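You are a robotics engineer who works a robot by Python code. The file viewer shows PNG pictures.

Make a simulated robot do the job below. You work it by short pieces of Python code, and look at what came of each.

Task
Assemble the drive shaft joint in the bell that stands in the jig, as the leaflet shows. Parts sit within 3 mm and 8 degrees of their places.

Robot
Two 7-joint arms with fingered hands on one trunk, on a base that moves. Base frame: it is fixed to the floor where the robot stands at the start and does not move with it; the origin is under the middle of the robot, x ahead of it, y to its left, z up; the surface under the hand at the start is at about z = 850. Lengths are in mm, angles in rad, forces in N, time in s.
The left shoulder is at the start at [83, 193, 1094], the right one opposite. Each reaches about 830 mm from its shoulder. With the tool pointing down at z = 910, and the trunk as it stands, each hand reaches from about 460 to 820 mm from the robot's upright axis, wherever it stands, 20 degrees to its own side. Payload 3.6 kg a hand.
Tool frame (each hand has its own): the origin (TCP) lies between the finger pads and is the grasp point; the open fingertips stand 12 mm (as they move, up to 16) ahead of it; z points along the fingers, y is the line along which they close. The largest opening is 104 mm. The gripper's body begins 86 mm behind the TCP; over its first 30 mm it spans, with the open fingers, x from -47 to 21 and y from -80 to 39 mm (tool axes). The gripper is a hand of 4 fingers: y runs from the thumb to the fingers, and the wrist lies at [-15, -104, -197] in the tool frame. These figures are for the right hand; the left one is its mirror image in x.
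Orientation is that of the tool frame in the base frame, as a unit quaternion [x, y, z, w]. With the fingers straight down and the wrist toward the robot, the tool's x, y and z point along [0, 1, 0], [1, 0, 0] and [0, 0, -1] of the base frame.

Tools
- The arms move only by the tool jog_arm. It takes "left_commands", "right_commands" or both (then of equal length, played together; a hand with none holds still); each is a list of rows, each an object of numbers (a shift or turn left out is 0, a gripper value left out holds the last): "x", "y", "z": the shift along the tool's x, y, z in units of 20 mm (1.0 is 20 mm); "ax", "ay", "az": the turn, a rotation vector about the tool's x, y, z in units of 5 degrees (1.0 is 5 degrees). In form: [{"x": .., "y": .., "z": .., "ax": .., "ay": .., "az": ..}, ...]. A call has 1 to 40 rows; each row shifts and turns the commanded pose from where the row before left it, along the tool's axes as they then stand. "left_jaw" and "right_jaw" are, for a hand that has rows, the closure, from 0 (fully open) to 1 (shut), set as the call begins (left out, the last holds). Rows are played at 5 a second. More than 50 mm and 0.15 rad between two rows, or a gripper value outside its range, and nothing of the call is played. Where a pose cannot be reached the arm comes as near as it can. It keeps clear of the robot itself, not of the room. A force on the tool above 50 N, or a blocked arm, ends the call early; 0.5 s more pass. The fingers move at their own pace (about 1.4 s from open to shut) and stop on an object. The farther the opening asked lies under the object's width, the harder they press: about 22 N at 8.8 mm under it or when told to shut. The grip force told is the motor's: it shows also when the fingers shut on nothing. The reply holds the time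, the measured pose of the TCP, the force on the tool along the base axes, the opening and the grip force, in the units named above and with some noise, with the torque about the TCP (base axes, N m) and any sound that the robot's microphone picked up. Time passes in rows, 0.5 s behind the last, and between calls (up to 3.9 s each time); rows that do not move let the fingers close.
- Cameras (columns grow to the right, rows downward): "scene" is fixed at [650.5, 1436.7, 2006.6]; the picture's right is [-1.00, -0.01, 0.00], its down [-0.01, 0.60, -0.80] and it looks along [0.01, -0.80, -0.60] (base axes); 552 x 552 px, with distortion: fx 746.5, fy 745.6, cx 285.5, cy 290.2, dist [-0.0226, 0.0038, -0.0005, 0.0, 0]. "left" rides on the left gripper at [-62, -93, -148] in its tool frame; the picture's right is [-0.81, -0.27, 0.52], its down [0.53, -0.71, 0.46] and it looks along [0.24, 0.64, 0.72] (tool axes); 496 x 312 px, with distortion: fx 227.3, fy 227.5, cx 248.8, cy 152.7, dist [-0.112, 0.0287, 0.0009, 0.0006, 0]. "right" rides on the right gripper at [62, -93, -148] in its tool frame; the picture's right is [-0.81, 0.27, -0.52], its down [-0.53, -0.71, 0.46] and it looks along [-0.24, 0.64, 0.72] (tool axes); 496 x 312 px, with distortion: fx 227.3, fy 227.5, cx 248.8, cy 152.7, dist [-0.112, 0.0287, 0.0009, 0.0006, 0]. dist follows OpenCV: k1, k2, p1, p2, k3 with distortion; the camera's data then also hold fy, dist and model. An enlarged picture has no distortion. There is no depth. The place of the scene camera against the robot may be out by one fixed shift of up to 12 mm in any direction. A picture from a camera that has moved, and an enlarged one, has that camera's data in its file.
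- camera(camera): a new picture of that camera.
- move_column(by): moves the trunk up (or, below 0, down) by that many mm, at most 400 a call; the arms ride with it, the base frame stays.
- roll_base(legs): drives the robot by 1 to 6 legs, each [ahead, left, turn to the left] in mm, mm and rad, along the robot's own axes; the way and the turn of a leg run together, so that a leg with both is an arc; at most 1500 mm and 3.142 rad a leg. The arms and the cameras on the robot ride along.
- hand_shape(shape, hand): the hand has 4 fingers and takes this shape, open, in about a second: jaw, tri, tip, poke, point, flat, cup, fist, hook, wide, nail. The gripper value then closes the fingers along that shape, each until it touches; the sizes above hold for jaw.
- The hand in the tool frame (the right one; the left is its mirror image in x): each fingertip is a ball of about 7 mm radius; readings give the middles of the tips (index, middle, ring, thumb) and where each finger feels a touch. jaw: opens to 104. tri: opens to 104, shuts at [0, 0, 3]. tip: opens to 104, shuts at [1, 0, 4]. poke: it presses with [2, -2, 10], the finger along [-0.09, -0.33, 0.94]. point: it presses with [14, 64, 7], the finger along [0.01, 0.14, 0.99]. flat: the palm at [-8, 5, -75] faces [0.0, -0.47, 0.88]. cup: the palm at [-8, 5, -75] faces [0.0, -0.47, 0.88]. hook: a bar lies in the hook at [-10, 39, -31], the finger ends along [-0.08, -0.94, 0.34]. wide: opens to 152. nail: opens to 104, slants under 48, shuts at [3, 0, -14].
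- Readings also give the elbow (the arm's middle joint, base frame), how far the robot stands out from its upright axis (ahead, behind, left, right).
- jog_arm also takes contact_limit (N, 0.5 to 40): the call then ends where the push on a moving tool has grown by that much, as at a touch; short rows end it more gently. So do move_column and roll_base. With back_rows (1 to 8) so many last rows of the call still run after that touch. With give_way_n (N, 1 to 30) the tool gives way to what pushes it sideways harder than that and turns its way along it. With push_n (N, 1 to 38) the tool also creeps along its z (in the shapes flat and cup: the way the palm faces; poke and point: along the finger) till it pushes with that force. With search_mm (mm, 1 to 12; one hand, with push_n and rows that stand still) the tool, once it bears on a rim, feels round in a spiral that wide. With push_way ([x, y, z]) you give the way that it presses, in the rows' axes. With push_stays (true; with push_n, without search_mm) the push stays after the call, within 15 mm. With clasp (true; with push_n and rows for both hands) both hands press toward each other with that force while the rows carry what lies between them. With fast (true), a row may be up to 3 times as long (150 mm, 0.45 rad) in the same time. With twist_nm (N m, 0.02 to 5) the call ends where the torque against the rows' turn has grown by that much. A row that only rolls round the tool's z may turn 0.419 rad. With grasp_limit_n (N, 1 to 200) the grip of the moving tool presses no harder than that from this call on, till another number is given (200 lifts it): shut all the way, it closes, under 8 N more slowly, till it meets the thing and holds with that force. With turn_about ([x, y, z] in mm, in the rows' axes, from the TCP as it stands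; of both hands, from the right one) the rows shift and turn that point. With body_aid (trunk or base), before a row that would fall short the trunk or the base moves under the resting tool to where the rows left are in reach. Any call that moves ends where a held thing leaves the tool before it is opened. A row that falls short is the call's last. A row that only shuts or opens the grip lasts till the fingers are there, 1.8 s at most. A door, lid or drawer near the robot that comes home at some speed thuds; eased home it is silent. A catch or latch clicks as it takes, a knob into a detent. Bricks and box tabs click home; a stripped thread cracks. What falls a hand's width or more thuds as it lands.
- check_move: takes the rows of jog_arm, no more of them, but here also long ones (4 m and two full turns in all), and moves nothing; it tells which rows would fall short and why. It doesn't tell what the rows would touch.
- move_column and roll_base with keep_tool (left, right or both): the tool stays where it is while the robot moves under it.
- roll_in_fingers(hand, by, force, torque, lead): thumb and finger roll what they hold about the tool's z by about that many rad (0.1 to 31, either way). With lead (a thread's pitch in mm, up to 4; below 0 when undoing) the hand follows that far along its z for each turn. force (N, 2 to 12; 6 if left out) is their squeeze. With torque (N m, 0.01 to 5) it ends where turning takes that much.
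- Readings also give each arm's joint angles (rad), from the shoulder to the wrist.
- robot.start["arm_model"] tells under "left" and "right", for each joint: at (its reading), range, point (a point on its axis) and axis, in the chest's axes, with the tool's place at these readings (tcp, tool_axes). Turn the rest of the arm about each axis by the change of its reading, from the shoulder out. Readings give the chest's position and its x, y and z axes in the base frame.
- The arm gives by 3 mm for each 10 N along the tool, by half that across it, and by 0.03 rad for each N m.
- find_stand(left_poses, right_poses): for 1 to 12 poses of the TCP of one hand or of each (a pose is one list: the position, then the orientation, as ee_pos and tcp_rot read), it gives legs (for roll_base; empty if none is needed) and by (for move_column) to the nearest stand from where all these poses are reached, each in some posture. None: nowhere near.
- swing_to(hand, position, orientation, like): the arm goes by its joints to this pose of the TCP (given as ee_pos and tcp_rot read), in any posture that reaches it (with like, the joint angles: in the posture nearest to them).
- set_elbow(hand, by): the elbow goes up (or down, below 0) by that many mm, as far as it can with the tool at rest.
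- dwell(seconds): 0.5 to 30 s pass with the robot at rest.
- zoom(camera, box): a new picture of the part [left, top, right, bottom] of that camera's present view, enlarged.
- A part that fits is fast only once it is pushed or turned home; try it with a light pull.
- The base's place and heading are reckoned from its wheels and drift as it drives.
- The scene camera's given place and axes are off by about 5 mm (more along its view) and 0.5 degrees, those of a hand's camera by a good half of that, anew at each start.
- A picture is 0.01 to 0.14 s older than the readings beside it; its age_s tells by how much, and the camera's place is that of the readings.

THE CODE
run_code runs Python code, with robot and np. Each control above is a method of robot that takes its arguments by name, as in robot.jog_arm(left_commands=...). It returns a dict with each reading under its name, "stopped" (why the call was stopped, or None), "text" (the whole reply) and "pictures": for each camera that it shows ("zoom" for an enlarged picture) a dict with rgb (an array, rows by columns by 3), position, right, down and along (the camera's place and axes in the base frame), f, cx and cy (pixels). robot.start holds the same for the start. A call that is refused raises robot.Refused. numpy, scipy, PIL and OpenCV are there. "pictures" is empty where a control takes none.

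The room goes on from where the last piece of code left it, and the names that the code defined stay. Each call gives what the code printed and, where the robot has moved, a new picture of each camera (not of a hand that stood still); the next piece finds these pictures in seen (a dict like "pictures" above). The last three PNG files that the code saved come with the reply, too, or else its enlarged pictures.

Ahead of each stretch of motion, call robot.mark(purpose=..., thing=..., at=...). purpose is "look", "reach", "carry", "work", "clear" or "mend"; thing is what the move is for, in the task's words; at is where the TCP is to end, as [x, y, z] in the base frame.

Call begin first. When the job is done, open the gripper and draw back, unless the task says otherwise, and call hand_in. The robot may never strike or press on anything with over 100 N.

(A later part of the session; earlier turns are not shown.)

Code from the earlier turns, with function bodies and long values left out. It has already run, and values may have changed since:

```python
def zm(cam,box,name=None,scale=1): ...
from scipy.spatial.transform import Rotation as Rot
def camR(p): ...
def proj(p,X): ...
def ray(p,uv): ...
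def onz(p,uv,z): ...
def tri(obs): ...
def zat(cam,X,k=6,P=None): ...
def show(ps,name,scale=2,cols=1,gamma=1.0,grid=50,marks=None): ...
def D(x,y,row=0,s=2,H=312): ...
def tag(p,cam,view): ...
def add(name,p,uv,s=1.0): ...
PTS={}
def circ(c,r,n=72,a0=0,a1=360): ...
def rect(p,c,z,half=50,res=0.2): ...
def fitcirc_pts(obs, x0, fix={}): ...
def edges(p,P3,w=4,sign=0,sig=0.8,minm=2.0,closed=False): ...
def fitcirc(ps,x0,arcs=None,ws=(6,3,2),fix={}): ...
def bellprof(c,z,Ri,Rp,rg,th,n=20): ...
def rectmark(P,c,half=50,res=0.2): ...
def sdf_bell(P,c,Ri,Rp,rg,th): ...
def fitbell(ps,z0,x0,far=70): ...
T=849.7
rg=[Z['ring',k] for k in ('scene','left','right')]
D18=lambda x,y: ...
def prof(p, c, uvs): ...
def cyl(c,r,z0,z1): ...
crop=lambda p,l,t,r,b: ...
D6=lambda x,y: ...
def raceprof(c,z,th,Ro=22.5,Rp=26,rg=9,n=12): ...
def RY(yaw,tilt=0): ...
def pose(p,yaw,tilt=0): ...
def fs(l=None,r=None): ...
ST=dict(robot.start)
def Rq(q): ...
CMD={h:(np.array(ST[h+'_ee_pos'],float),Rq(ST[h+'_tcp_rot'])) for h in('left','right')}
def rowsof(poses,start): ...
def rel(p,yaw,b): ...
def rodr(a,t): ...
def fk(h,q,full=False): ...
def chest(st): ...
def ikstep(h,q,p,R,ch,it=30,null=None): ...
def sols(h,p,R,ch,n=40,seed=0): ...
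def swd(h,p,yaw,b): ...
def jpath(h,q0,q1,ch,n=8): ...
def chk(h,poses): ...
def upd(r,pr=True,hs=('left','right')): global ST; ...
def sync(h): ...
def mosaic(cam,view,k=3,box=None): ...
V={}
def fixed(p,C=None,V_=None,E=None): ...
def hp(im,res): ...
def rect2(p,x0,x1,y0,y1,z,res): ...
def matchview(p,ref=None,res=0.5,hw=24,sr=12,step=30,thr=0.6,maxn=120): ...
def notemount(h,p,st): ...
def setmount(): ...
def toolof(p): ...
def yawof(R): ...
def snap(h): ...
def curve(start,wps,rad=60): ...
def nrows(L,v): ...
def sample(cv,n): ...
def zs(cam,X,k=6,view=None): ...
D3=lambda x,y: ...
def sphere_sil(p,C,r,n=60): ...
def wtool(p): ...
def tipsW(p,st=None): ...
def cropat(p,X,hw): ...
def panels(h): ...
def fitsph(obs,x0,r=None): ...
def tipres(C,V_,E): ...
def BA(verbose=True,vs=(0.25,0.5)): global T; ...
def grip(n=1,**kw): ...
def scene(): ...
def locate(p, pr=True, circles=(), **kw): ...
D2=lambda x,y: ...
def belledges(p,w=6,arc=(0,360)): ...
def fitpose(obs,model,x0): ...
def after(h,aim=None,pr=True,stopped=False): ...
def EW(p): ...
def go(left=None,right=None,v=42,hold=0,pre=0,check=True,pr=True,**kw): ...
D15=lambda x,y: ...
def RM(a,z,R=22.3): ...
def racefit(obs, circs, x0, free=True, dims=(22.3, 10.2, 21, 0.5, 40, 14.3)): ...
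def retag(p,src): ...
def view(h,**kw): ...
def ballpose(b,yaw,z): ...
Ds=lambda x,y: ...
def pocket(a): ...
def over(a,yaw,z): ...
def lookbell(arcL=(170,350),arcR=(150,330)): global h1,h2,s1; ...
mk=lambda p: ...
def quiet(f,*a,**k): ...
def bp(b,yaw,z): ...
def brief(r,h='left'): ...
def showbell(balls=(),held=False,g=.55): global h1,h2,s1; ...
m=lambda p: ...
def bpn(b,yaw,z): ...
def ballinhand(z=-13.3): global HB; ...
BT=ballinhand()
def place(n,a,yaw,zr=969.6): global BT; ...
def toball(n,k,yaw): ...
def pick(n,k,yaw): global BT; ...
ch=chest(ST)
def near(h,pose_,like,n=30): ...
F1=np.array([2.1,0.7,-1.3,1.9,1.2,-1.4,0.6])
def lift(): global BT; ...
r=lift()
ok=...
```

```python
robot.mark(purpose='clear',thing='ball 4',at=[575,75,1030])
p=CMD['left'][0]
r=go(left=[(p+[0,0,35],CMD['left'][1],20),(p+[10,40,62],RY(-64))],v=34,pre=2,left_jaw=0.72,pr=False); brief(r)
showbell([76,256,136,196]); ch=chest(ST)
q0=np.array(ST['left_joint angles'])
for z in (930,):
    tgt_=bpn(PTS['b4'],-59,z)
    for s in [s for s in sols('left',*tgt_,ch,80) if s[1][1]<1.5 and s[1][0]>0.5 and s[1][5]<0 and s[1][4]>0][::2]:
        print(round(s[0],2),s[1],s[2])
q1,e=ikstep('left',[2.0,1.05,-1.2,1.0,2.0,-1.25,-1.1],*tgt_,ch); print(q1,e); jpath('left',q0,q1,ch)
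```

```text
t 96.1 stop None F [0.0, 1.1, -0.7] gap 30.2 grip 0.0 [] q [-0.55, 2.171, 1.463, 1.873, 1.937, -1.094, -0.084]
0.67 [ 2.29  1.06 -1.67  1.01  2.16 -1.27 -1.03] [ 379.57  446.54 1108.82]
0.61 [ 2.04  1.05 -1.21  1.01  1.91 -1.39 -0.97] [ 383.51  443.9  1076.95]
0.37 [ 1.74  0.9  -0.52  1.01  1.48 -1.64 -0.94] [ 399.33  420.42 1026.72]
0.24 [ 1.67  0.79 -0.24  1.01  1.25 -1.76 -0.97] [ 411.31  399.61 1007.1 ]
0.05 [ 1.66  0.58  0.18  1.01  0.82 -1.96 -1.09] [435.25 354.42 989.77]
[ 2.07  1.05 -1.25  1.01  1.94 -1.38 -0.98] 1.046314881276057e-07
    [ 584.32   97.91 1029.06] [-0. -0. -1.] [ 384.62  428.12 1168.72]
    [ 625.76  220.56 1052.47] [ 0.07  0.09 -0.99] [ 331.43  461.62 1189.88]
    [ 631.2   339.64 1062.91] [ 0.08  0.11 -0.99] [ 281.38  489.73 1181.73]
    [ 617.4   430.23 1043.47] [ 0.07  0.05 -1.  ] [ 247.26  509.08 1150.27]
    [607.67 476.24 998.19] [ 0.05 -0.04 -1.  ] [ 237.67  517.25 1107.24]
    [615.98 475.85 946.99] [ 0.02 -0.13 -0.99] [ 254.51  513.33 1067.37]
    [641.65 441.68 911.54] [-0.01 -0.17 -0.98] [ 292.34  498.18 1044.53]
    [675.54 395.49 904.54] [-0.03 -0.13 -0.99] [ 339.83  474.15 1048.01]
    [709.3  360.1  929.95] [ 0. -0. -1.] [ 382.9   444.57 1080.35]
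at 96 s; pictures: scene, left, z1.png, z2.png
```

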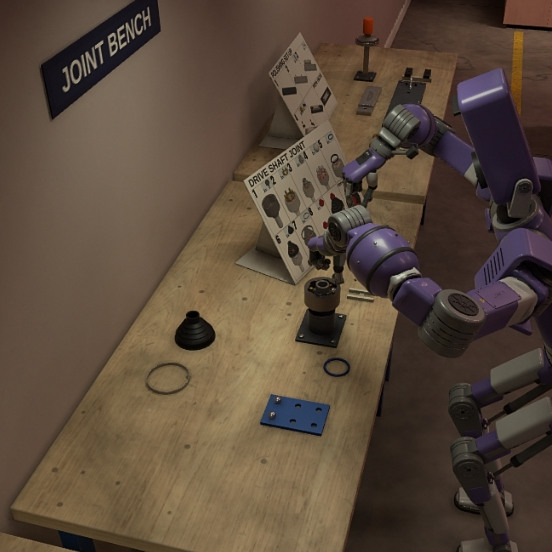

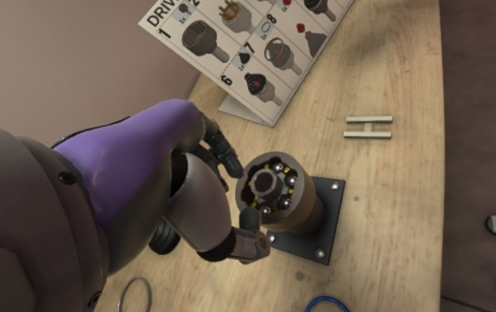

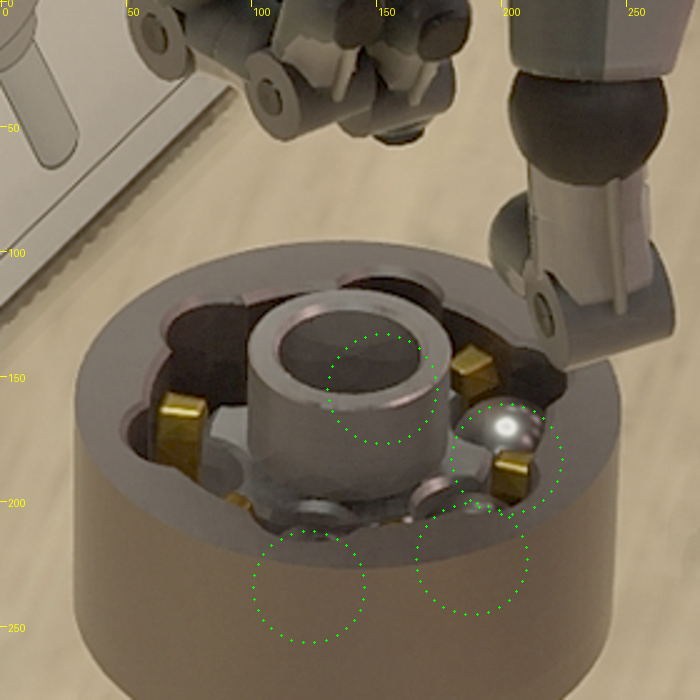

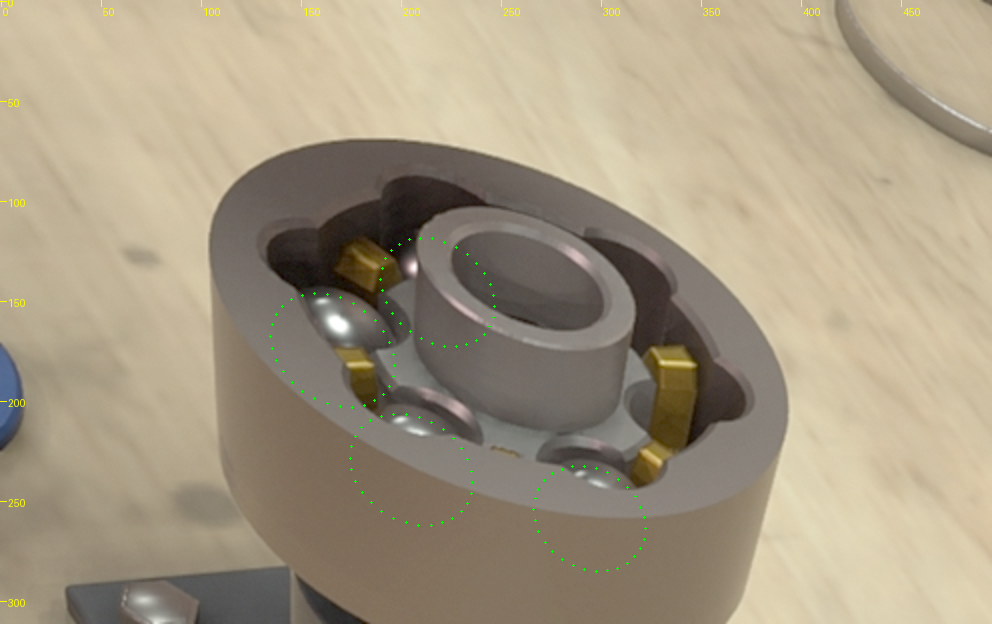

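```python
b=PTS['b4']; tgt_=bpn(b,-59,930)
robot.mark(purpose='reach',thing='ball 5',at=[float(b[0]),float(b[1]),852])
r=upd(robot.swing_to(hand='left',position=[float(v) for v in tgt_[0]],orientation=[float(v) for v in Rot.from_matrix(tgt_[1]).as_quat()],like=[2.25,1.06,-1.6,1.01,2.12,-1.28,-1.02]),hs=['left'])
view('left')
r=go(left=[bpn(b,-59,870)],v=26,hold=2,pr=False); brief(r); quiet(view,'left'); print('hover',CMD['left'][1].T@(b-CMD['left'][0]))
print(chk('left',[bpn(b,-59,852),(np.array([690,330,990]),RY(-60)),over(16,-68,1005),over(16,-68,969),over(16,-68,1005),bpn(PTS['b1'],-10,900),bpn(PTS['b1'],-10,852),(np.array([670,290,990]),RY(0)),over(316,36,1005),over(316,36,969)]))
ok=pick(5,'b4',-59)
```

```text
t 101.4 stopped None
left [709.  361.  930.5] yaw -58.9 z [-0.001, -0.004, -1.0] F [0.2, 0.7, 0.6] gap 30.2 grip 0.0 
   tips [[-1.8, 22.5, -13.3], [8.4, -4.6, -47.0], [25.0, -6.5, -56.2], [-2.0, -22.8, -15.5]] 
   q [2.21, 1.065, -1.497, 1.002, 2.07, -1.323, -1.007] elb [380.0, 445.0, 1097.2]
  > right_touch: [[0.1, 7.9, 4.0], -, -, [-0.2, -9.9, 2.3]]
left55 120 ncc 0.99 shift [0.15 0.17] [0.14 0.16]
  corr [ 0.93 -0.57  0.47 -0.57 -2.04  1.  ] res 0.3 tool [710.24 359.81 930.39] yaw -59.01
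  t 103.0 stop None F [-0.8, -0.8, 0.1] gap 30.2 grip 0.0 [] q [2.056, 1.068, -1.492, 1.014, 2.089, -1.199, -1.077]
hover [-2.63 -0.1   6.02]
every row is in reach
  t 104.8 stop stopped in row 5 (left hand): the force on the tool changed by as much as was asked; the commanded pose now lies on the row's line, as far along as the tool got F [1.2, -0.6, 0.7] gap 30.1 grip 0.1 ['left_touch: [[-5.8, 17.9, -6.4], -, -, -]'] q [2.005, 1.073, -1.478, 1.016, 2.101, -1.162, -1.105]
ball in tool [ -1.75   1.82 -12.11]
  t 106.0 stop None F [-0.2, 0.8, 0.8] gap 17.5 grip 5.0 ['left_touch: [[-4.3, 11.0, -9.8], -, -, [-2.3, -8.7, -11.3]]'] q [2.007, 1.073, -1.478, 1.016, 2.101, -1.162, -1.105]
gripped [ -2.63   0.82 -13.36]
at 106 s; pictures: scene, left, z3.png
```

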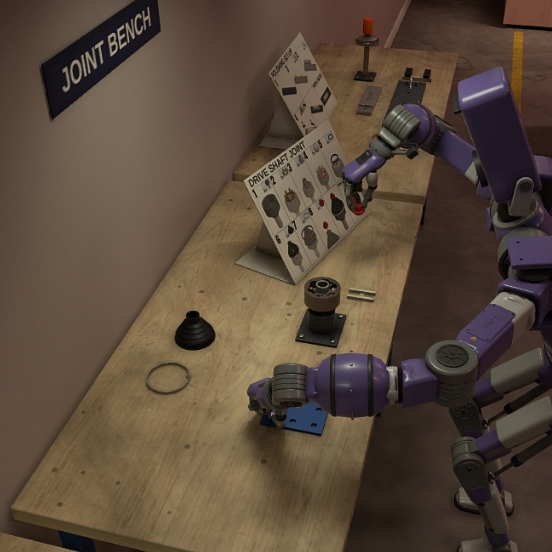

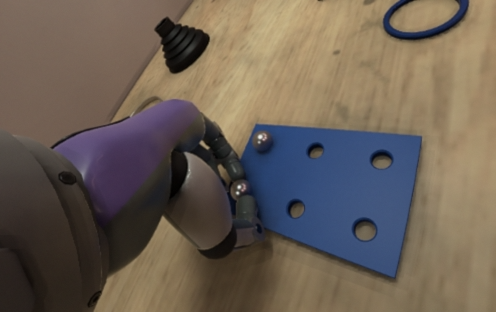

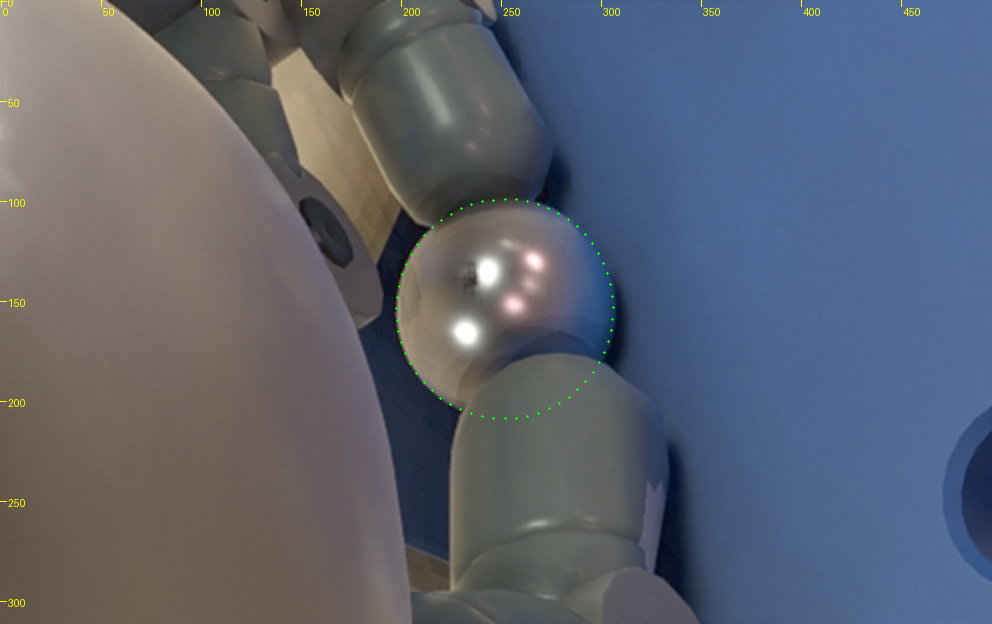

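```python
robot.mark(purpose='carry',thing='ball 5',at=[622.4,71.6,970])
r=lift()
if r['left_finger_gap']>11.5 and np.abs(BT-[-2.5,-0.3,-13.3]).max()<2:
    ok=place(5,16,-68,970.3); print(ok); showbell([76,256,136,196],True)
```

```text
t 107.0 stop None F [0.4, 0.4, 0.4] gap 15.8 grip 5.2 ['left_touch: [[-2.3, 10.0, -13.4], -, -, [-2.5, -7.3, -14.8]]'] q [2.033, 1.082, -1.47, 1.031, 2.084, -1.19, -1.077]
lifted [ -2.22  -0.17 -13.35]
  t 110.2 stop None F [0.2, 0.2, -0.1] gap 14.2 grip 3.1 ['left_touch: [[-2.6, 10.3, -12.5], -, -, [-2.0, -8.7, -13.9]]'] q [2.213, 0.852, -1.442, 1.721, 1.777, -1.112, -0.202]
hover: ball [622.62  71.07 995.1 ] pocket [622.39  71.57] in hand [ -2.29  -0.67 -13.38]
  t 111.3 stop None F [0.5, -0.4, -0.3] gap 14.6 grip 3.2 ['left_touch: [[-2.3, 10.0, -12.6], -, -, [-2.2, -7.9, -13.4]]'] q [2.192, 0.859, -1.449, 1.733, 1.754, -1.093, -0.202]
low: ball [622.9   72.14 983.01] off [0.51 0.57]
True
at 111 s; pictures: scene, left, z1.png, z2.png
```

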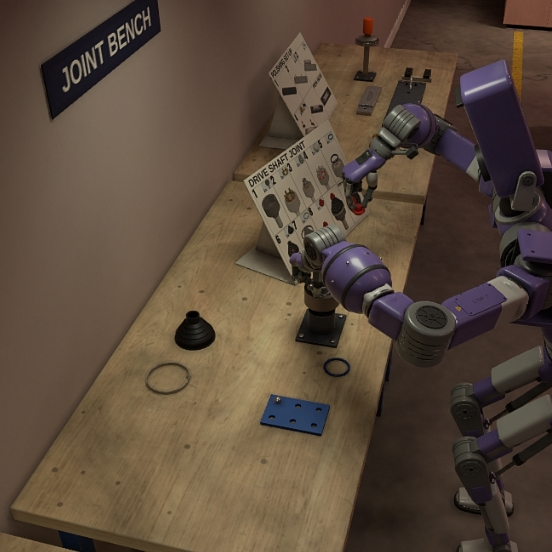

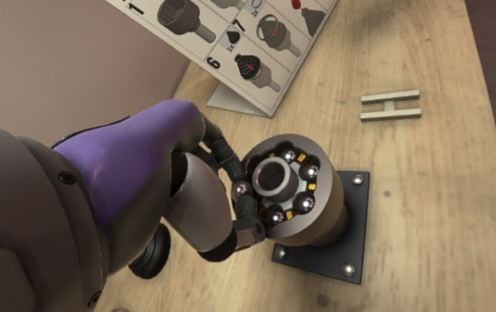

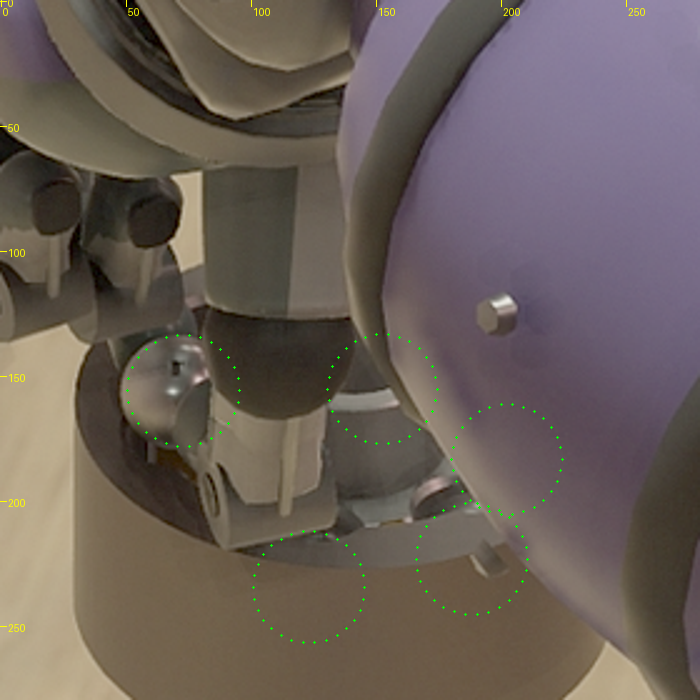

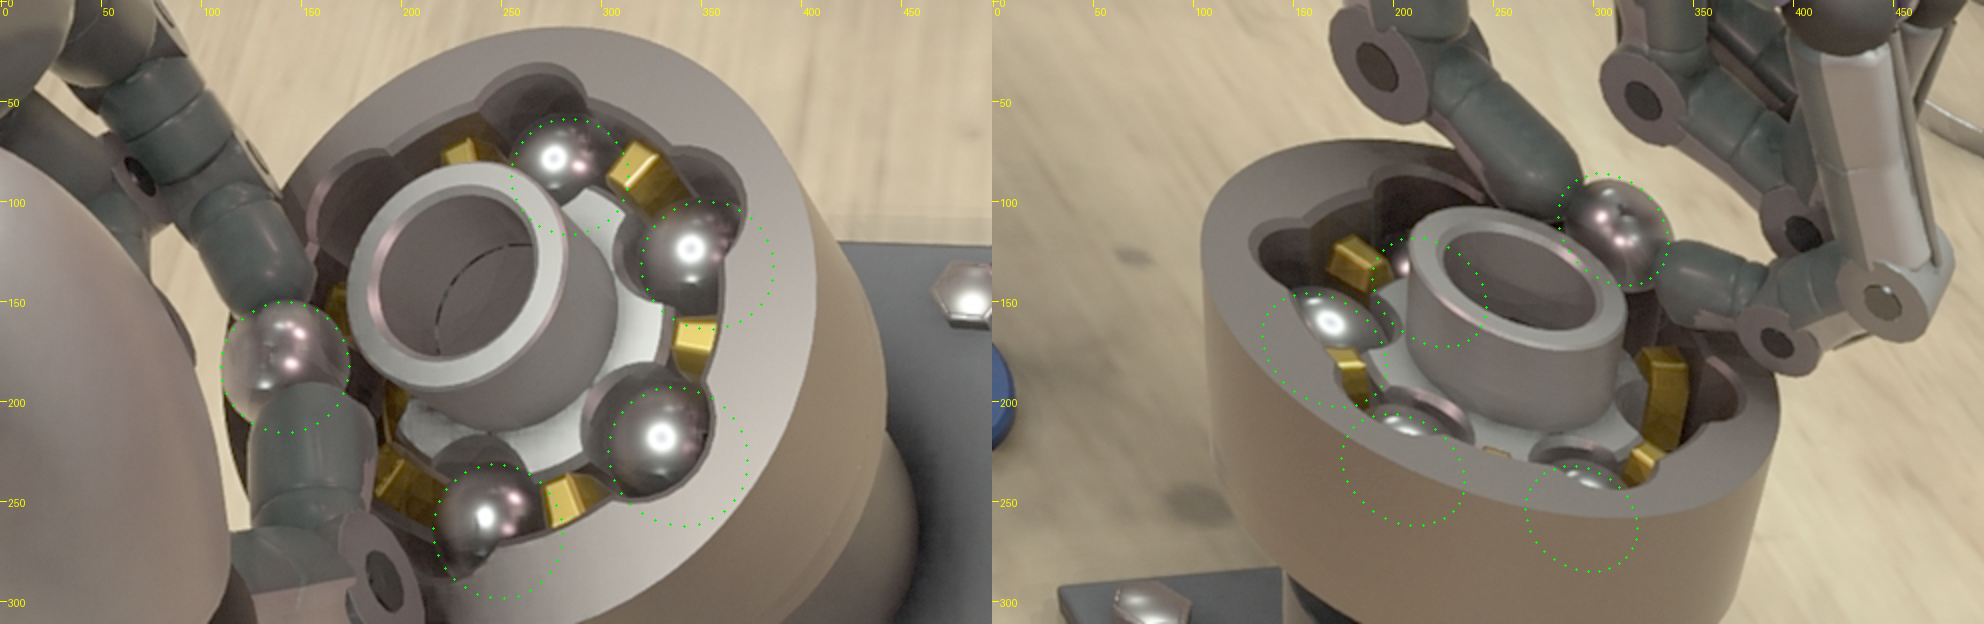

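```python
toball(6,'b1',-12); showbell([76,256,136,196,16])
ok=pick(6,'b1',-12)
```

```text
t 116.2 stop None F [1.1, 0.0, -0.5] gap 28.8 grip 0.1 [] q [2.035, 1.229, -1.564, 1.642, 1.279, -0.887, 0.431]
hover [-3.88  1.03  6.35]
  t 118.0 stop stopped in row 6 (left hand): the force on the tool changed by as much as was asked; the commanded pose now lies on the row's line, as far along as the tool got F [-0.9, 0.4, 1.2] gap 29.1 grip 0.0 ['left_touch: [[-6.1, 17.7, -5.9], -, -, -]'] q [2.077, 1.225, -1.66, 1.646, 1.262, -0.822, 0.466]
ball in tool [ -2.47  -0.02 -11.59]
  t 119.5 stop None F [0.6, 0.1, 1.7] gap 12.3 grip 4.7 ['left_touch: [[-2.7, 7.6, -13.4], -, -, [-2.2, -9.0, -14.2]]'] q [2.079, 1.225, -1.66, 1.644, 1.262, -0.822, 0.464]
gripped [ -3.07  -2.24 -13.24]
at 119 s; pictures: scene, left, z1.png, z2.png, z3.png
```

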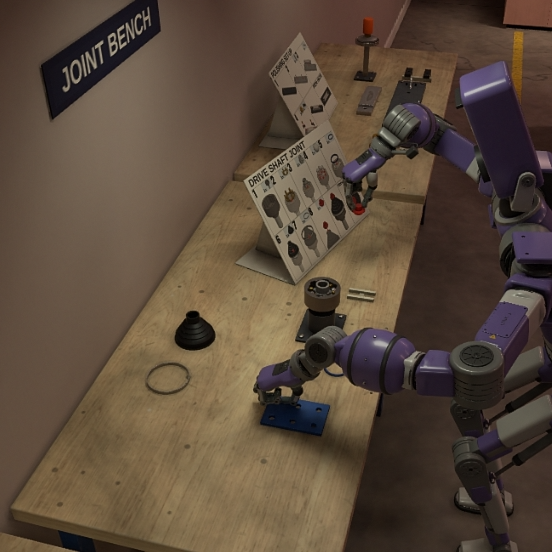

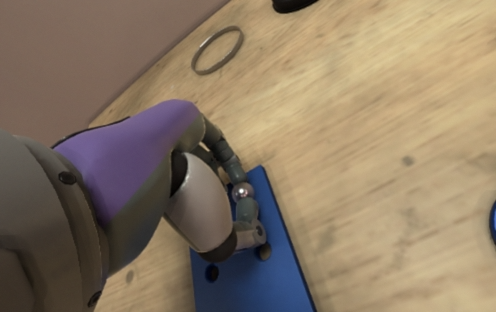

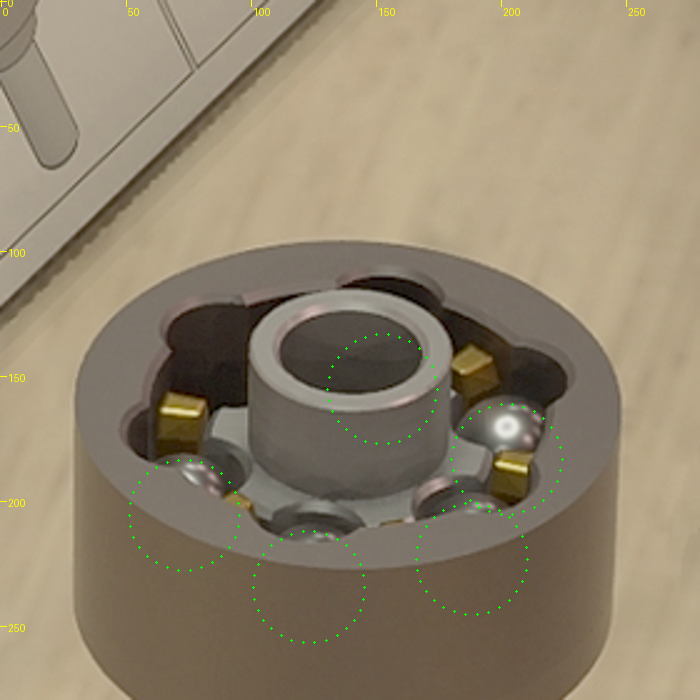

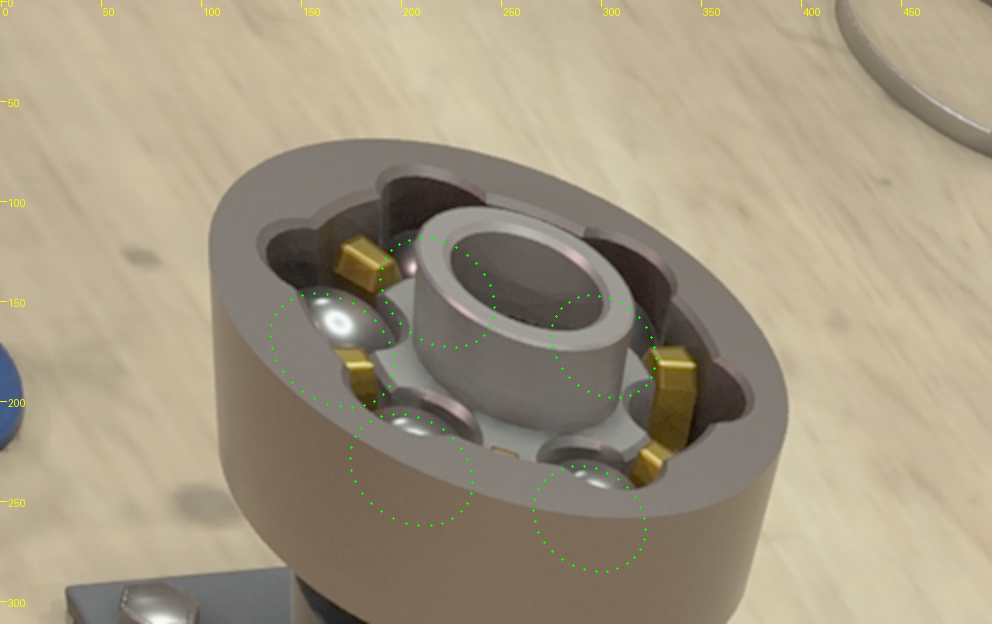

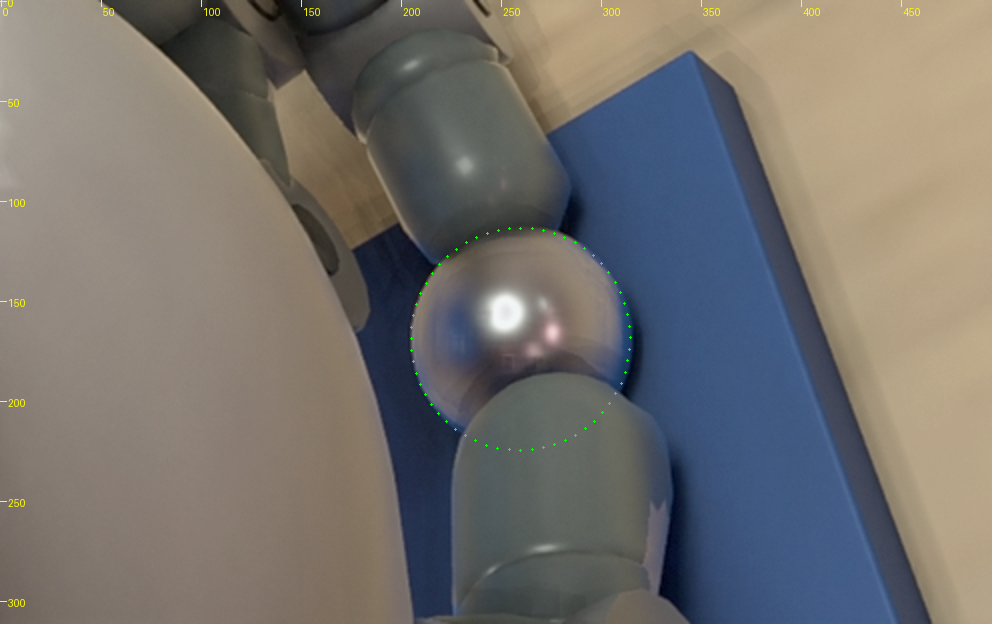

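```python
ballinhand.__defaults__=(-12.7,)
robot.mark(purpose='carry',thing='ball 6',at=[616,46.3,970])
r=lift()
if r['left_finger_gap']>11.3 and np.abs(BT-[-2.5,-0.5,-12.7]).max()<2:
    ok=place(6,316,36,970.3); print(ok); showbell([76,256,136,196,16],True)
```

```text
t 120.4 stop None F [0.2, -0.1, -0.3] gap 12.1 grip 4.7 ['left_touch: [[-3.3, 8.2, -13.4], -, -, [-2.1, -9.2, -13.8]]'] q [2.103, 1.236, -1.616, 1.66, 1.285, -0.883, 0.447]
lifted [ -2.72  -0.56 -12.71]
  t 123.5 stop None F [-0.7, -0.4, 0.1] gap 12.0 grip 4.9 ['left_touch: [[-2.7, 7.6, -13.3], -, -, [-2.7, -8.8, -14.3]]'] q [2.52, 0.436, -1.754, 1.822, 1.323, -1.789, 2.056]
hover: ball [614.28  45.58 993.12] pocket [616.1   46.34] in hand [ -3.4   -2.14 -12.87]
  t 124.9 stop None F [-0.6, -0.5, 0.3] gap 11.6 grip 5.1 ['left_touch: [[-3.6, 7.6, -13.2], -, -, [-1.9, -8.7, -14.3]]'] q [2.503, 0.442, -1.763, 1.824, 1.304, -1.777, 2.058]
low: ball [617.07  47.41 984.27] off [0.97 1.07]
False
at 125 s; pictures: scene, left, z1.png, z2.png
```

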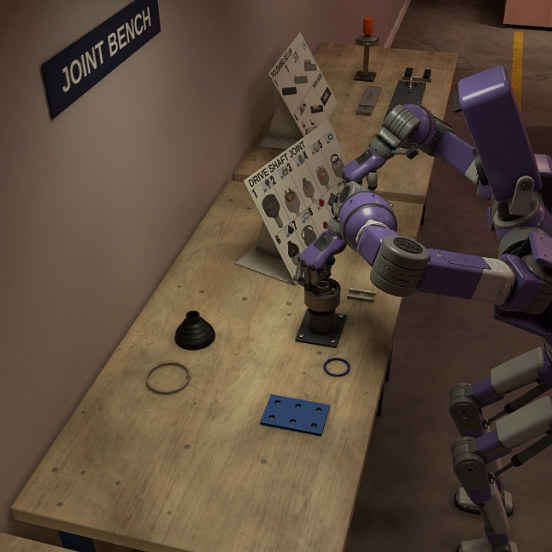

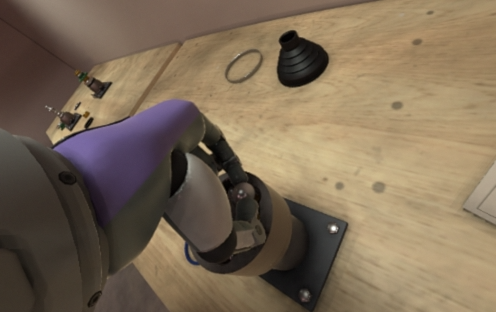

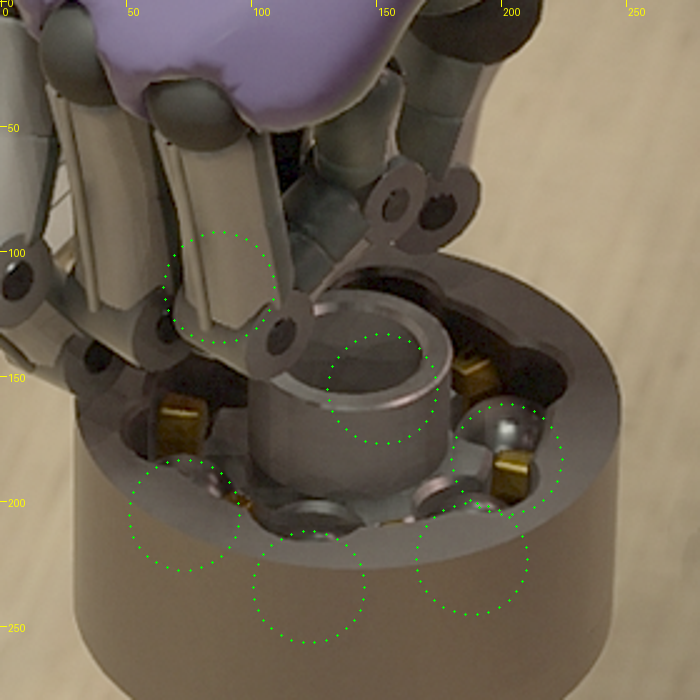

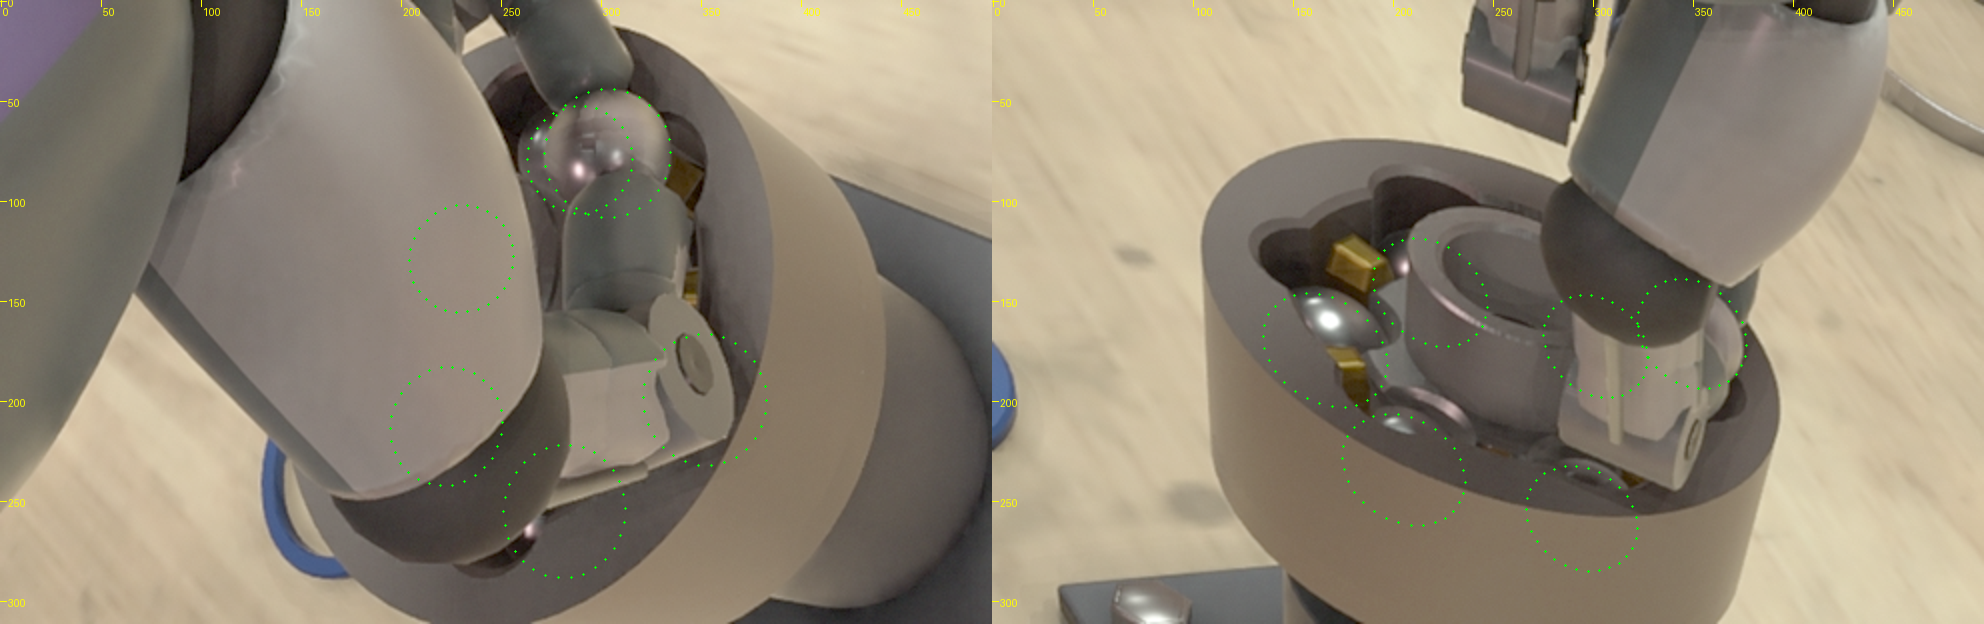

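```python
p,R=CMD['left']
r=go(left=[(p+[-0.8,-0.9,-0.9],R)],v=8,hold=1,pr=False); brief(r); quiet(view,'left'); bw=CMD['left'][0]+CMD['left'][1]@BT; print('off',bw[:2]-pocket(316),bw[2])
xo,sd,_=fitcirc(rg+[V['right8'],V['left16']],[565.7,200,T+3.5,30],['far']*5,ws=(4,3,2)); print('ring',xo,sd); RING=xo[:2].copy()
if np.linalg.norm(bw[:2]-pocket(316))<1.3:
    robot.mark(purpose='clear',thing='ball 6',at=[605,70,1020])
    p,R=CMD['left']
    r=go(left=[(p+[0,0,36],R,20),(np.array([600,85,1022]),RY(20))],v=34,pre=2,left_jaw=0.72,pr=False); brief(r)
    showbell([76,256,136,196,16,316]); quiet(view,'left'); h1=zs('left',[597,65,965],3.2)
    show([h1],'z3.png',3,gamma=.55,marks=[[proj(fixed(h1),sphere_sil(h1,np.r_[pocket(a),959.2],8.5,30)) for a in range(16,360,60)]])
```

```text
t 125.4 stop None F [-0.6, 0.0, -0.2] gap 11.2 grip 5.3 ['left_touch: [[-2.8, 8.5, -12.0], -, -, [-1.5, -9.1, -14.4]]'] q [2.501, 0.44, -1.763, 1.826, 1.304, -1.778, 2.063]
off [-0.01  0.03] 983.1523475369564
ring [565.84 200.34 854.64  29.94] 0.08496534976194423
  t 128.3 stop None F [1.0, 0.2, -0.1] gap 29.6 grip 0.1 [] q [2.587, 0.646, -1.688, 1.988, 1.325, -1.702, 1.749]
at 128 s; pictures: scene, left, z1.png, z2.png, z3.png
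```

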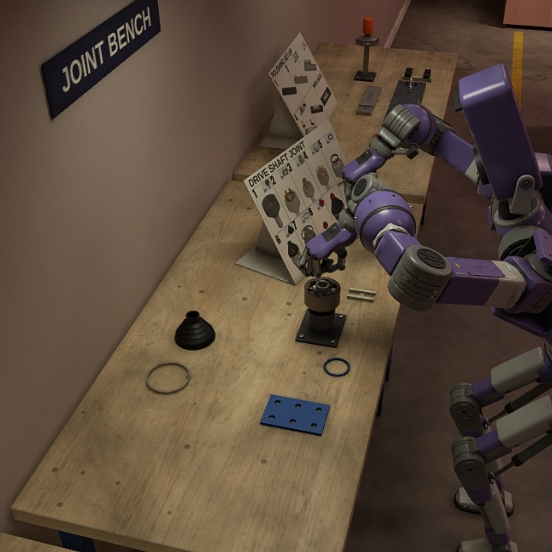

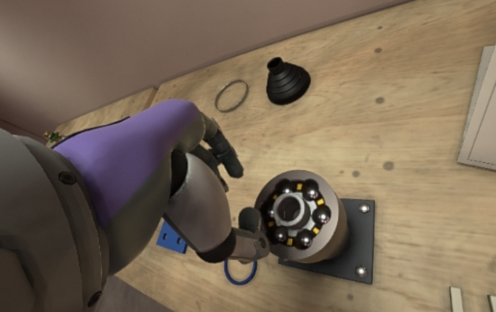

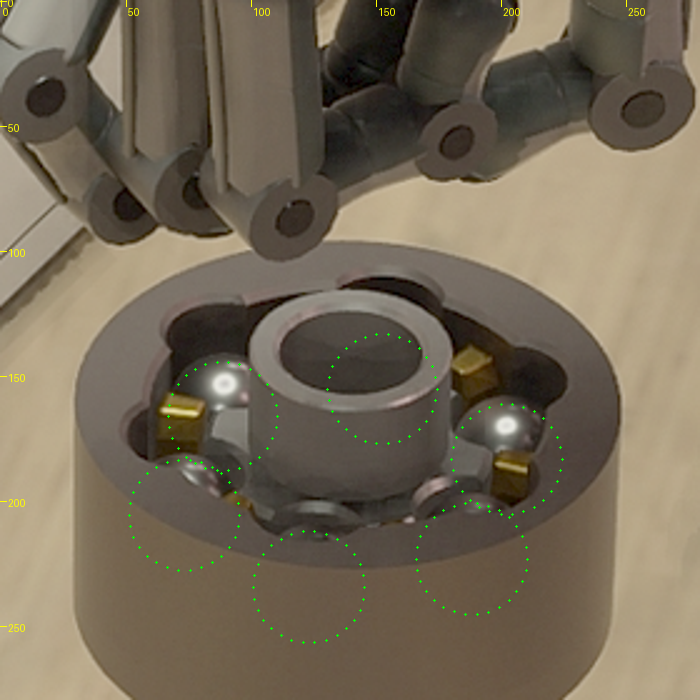

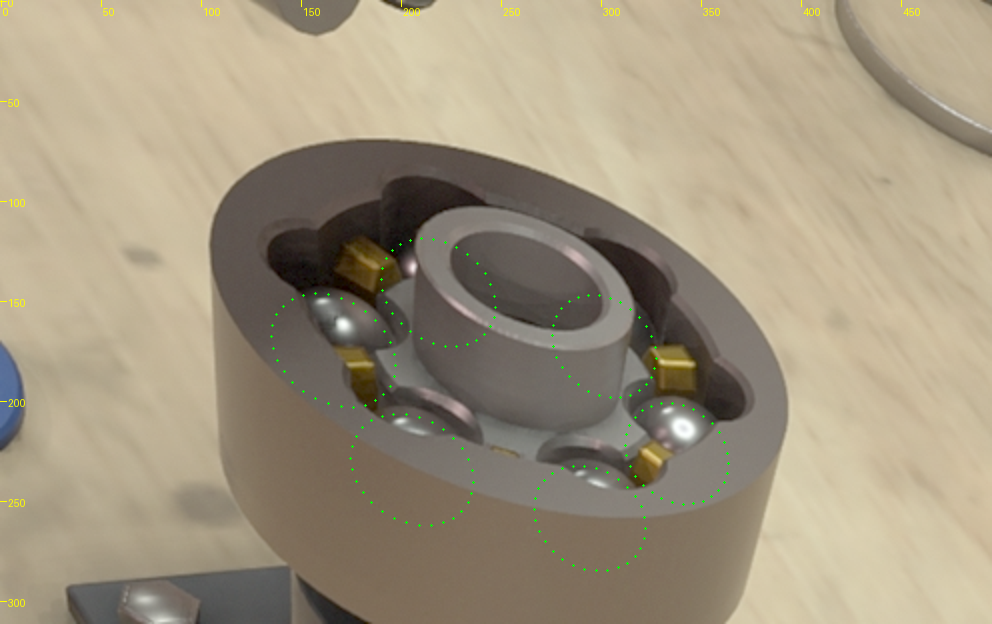

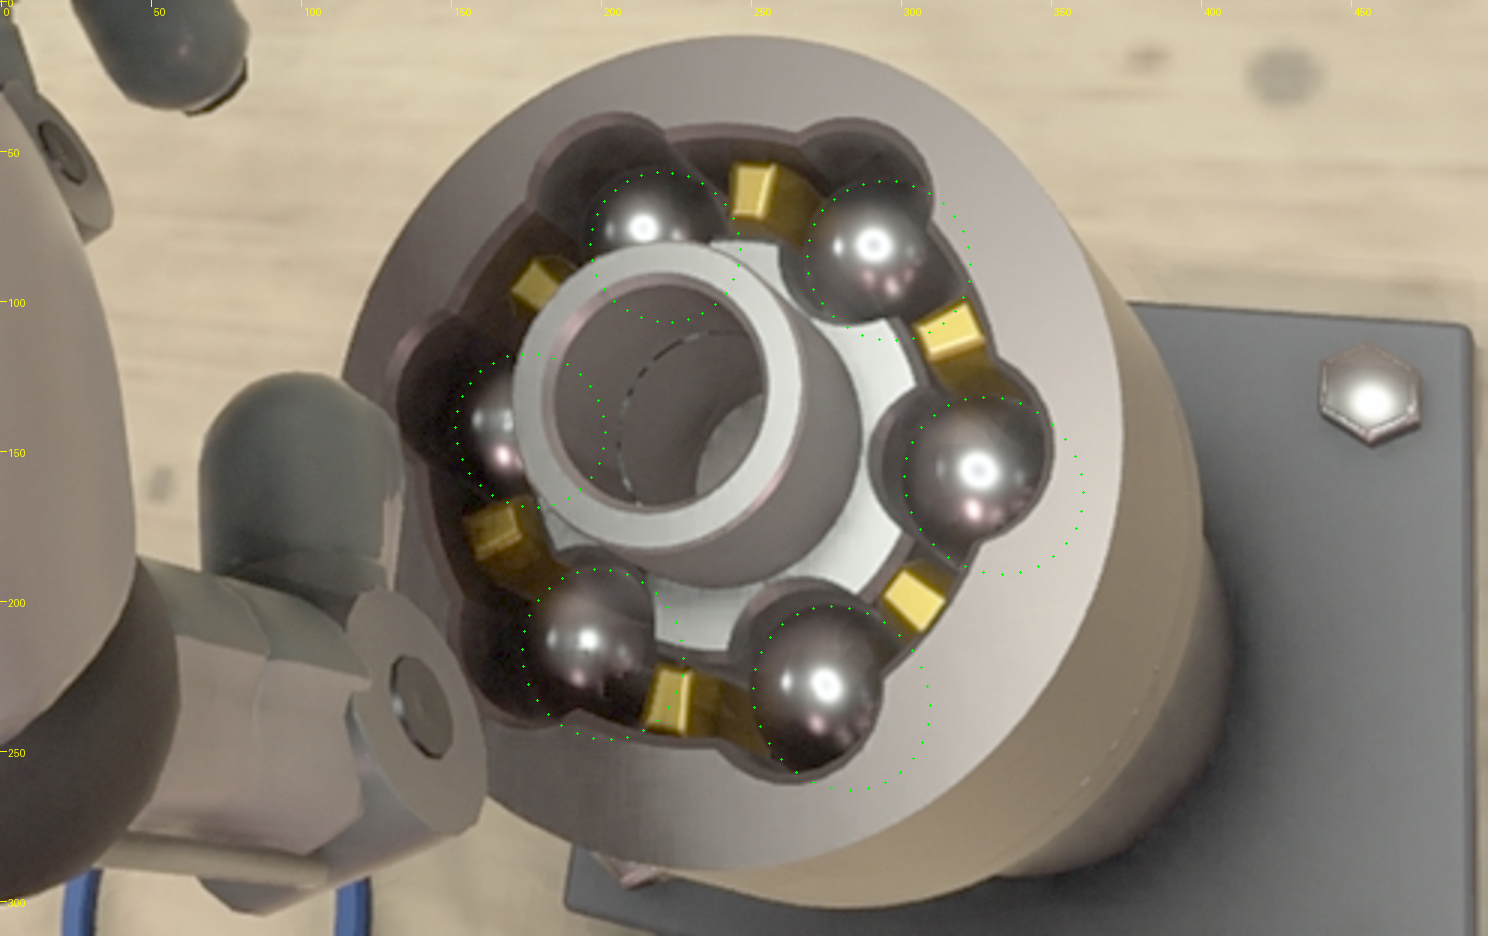

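```python
robot.mark(purpose='reach',thing='blue ring',at=[float(RING[0]),float(RING[1]),848])
r=go(left=[([RING[0]+3,RING[1]-5,1000],RY(-30),70),([RING[0],RING[1],880],RY(-44))],v=40,hold=2,left_jaw=0.365)
view('left'); scene(); s1=zs('scene',[*RING,875]); hb=zs('left',[*RING,865],2.2)
tw=tipsW(hb); m=lambda p:[(proj(fixed(p),np.vstack([sphere_sil(p,tw[0],6.8),sphere_sil(p,tw[1],7.5)])),(255,0,0))]
show([s1],'z1.png',2,gamma=.6,marks=[m(s1)]); show([hb],'z2.png',2.5,gamma=.7,marks=[m(hb)])
```

```text
t 131.5 stopped None
left [565.2 199.5 880.5] yaw -43.8 z [0.006, 0.002, -1.0] F [0.6, 0.0, 0.4] gap 65.5 grip 0.1 
   tips [[0.4, 40.0, 0.9], [7.9, -3.7, -48.2], [25.4, -7.0, -55.4], [0.1, -41.5, -1.3]] 
   q [2.243, 1.353, -1.749, 2.162, 1.403, -0.853, 0.223] elb [302.7, 495.8, 1103.3]
  > right_touch: [[0.0, 7.6, 4.4], -, -, [-0.2, -9.9, 3.0]]
  > left joints allow a turn about the tool's z of: [3.316, -2.443]
   left80 tool by cam [566.3  199.75 881.74] yaw -43.89 z [0.0054, 0.003, -1.0] cmd [565.84 200.34 880.  ]
left81 90 ncc 0.96 shift [0.87 0.11] [0.15 0.38]
  corr [ 0.76  0.09 -0.26 -0.27  0.46 -1.23] res 0.45 tool [565.45 199.6  881.41] yaw -43.84
at 132 s; pictures: scene, left, z1.png, z2.png
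```

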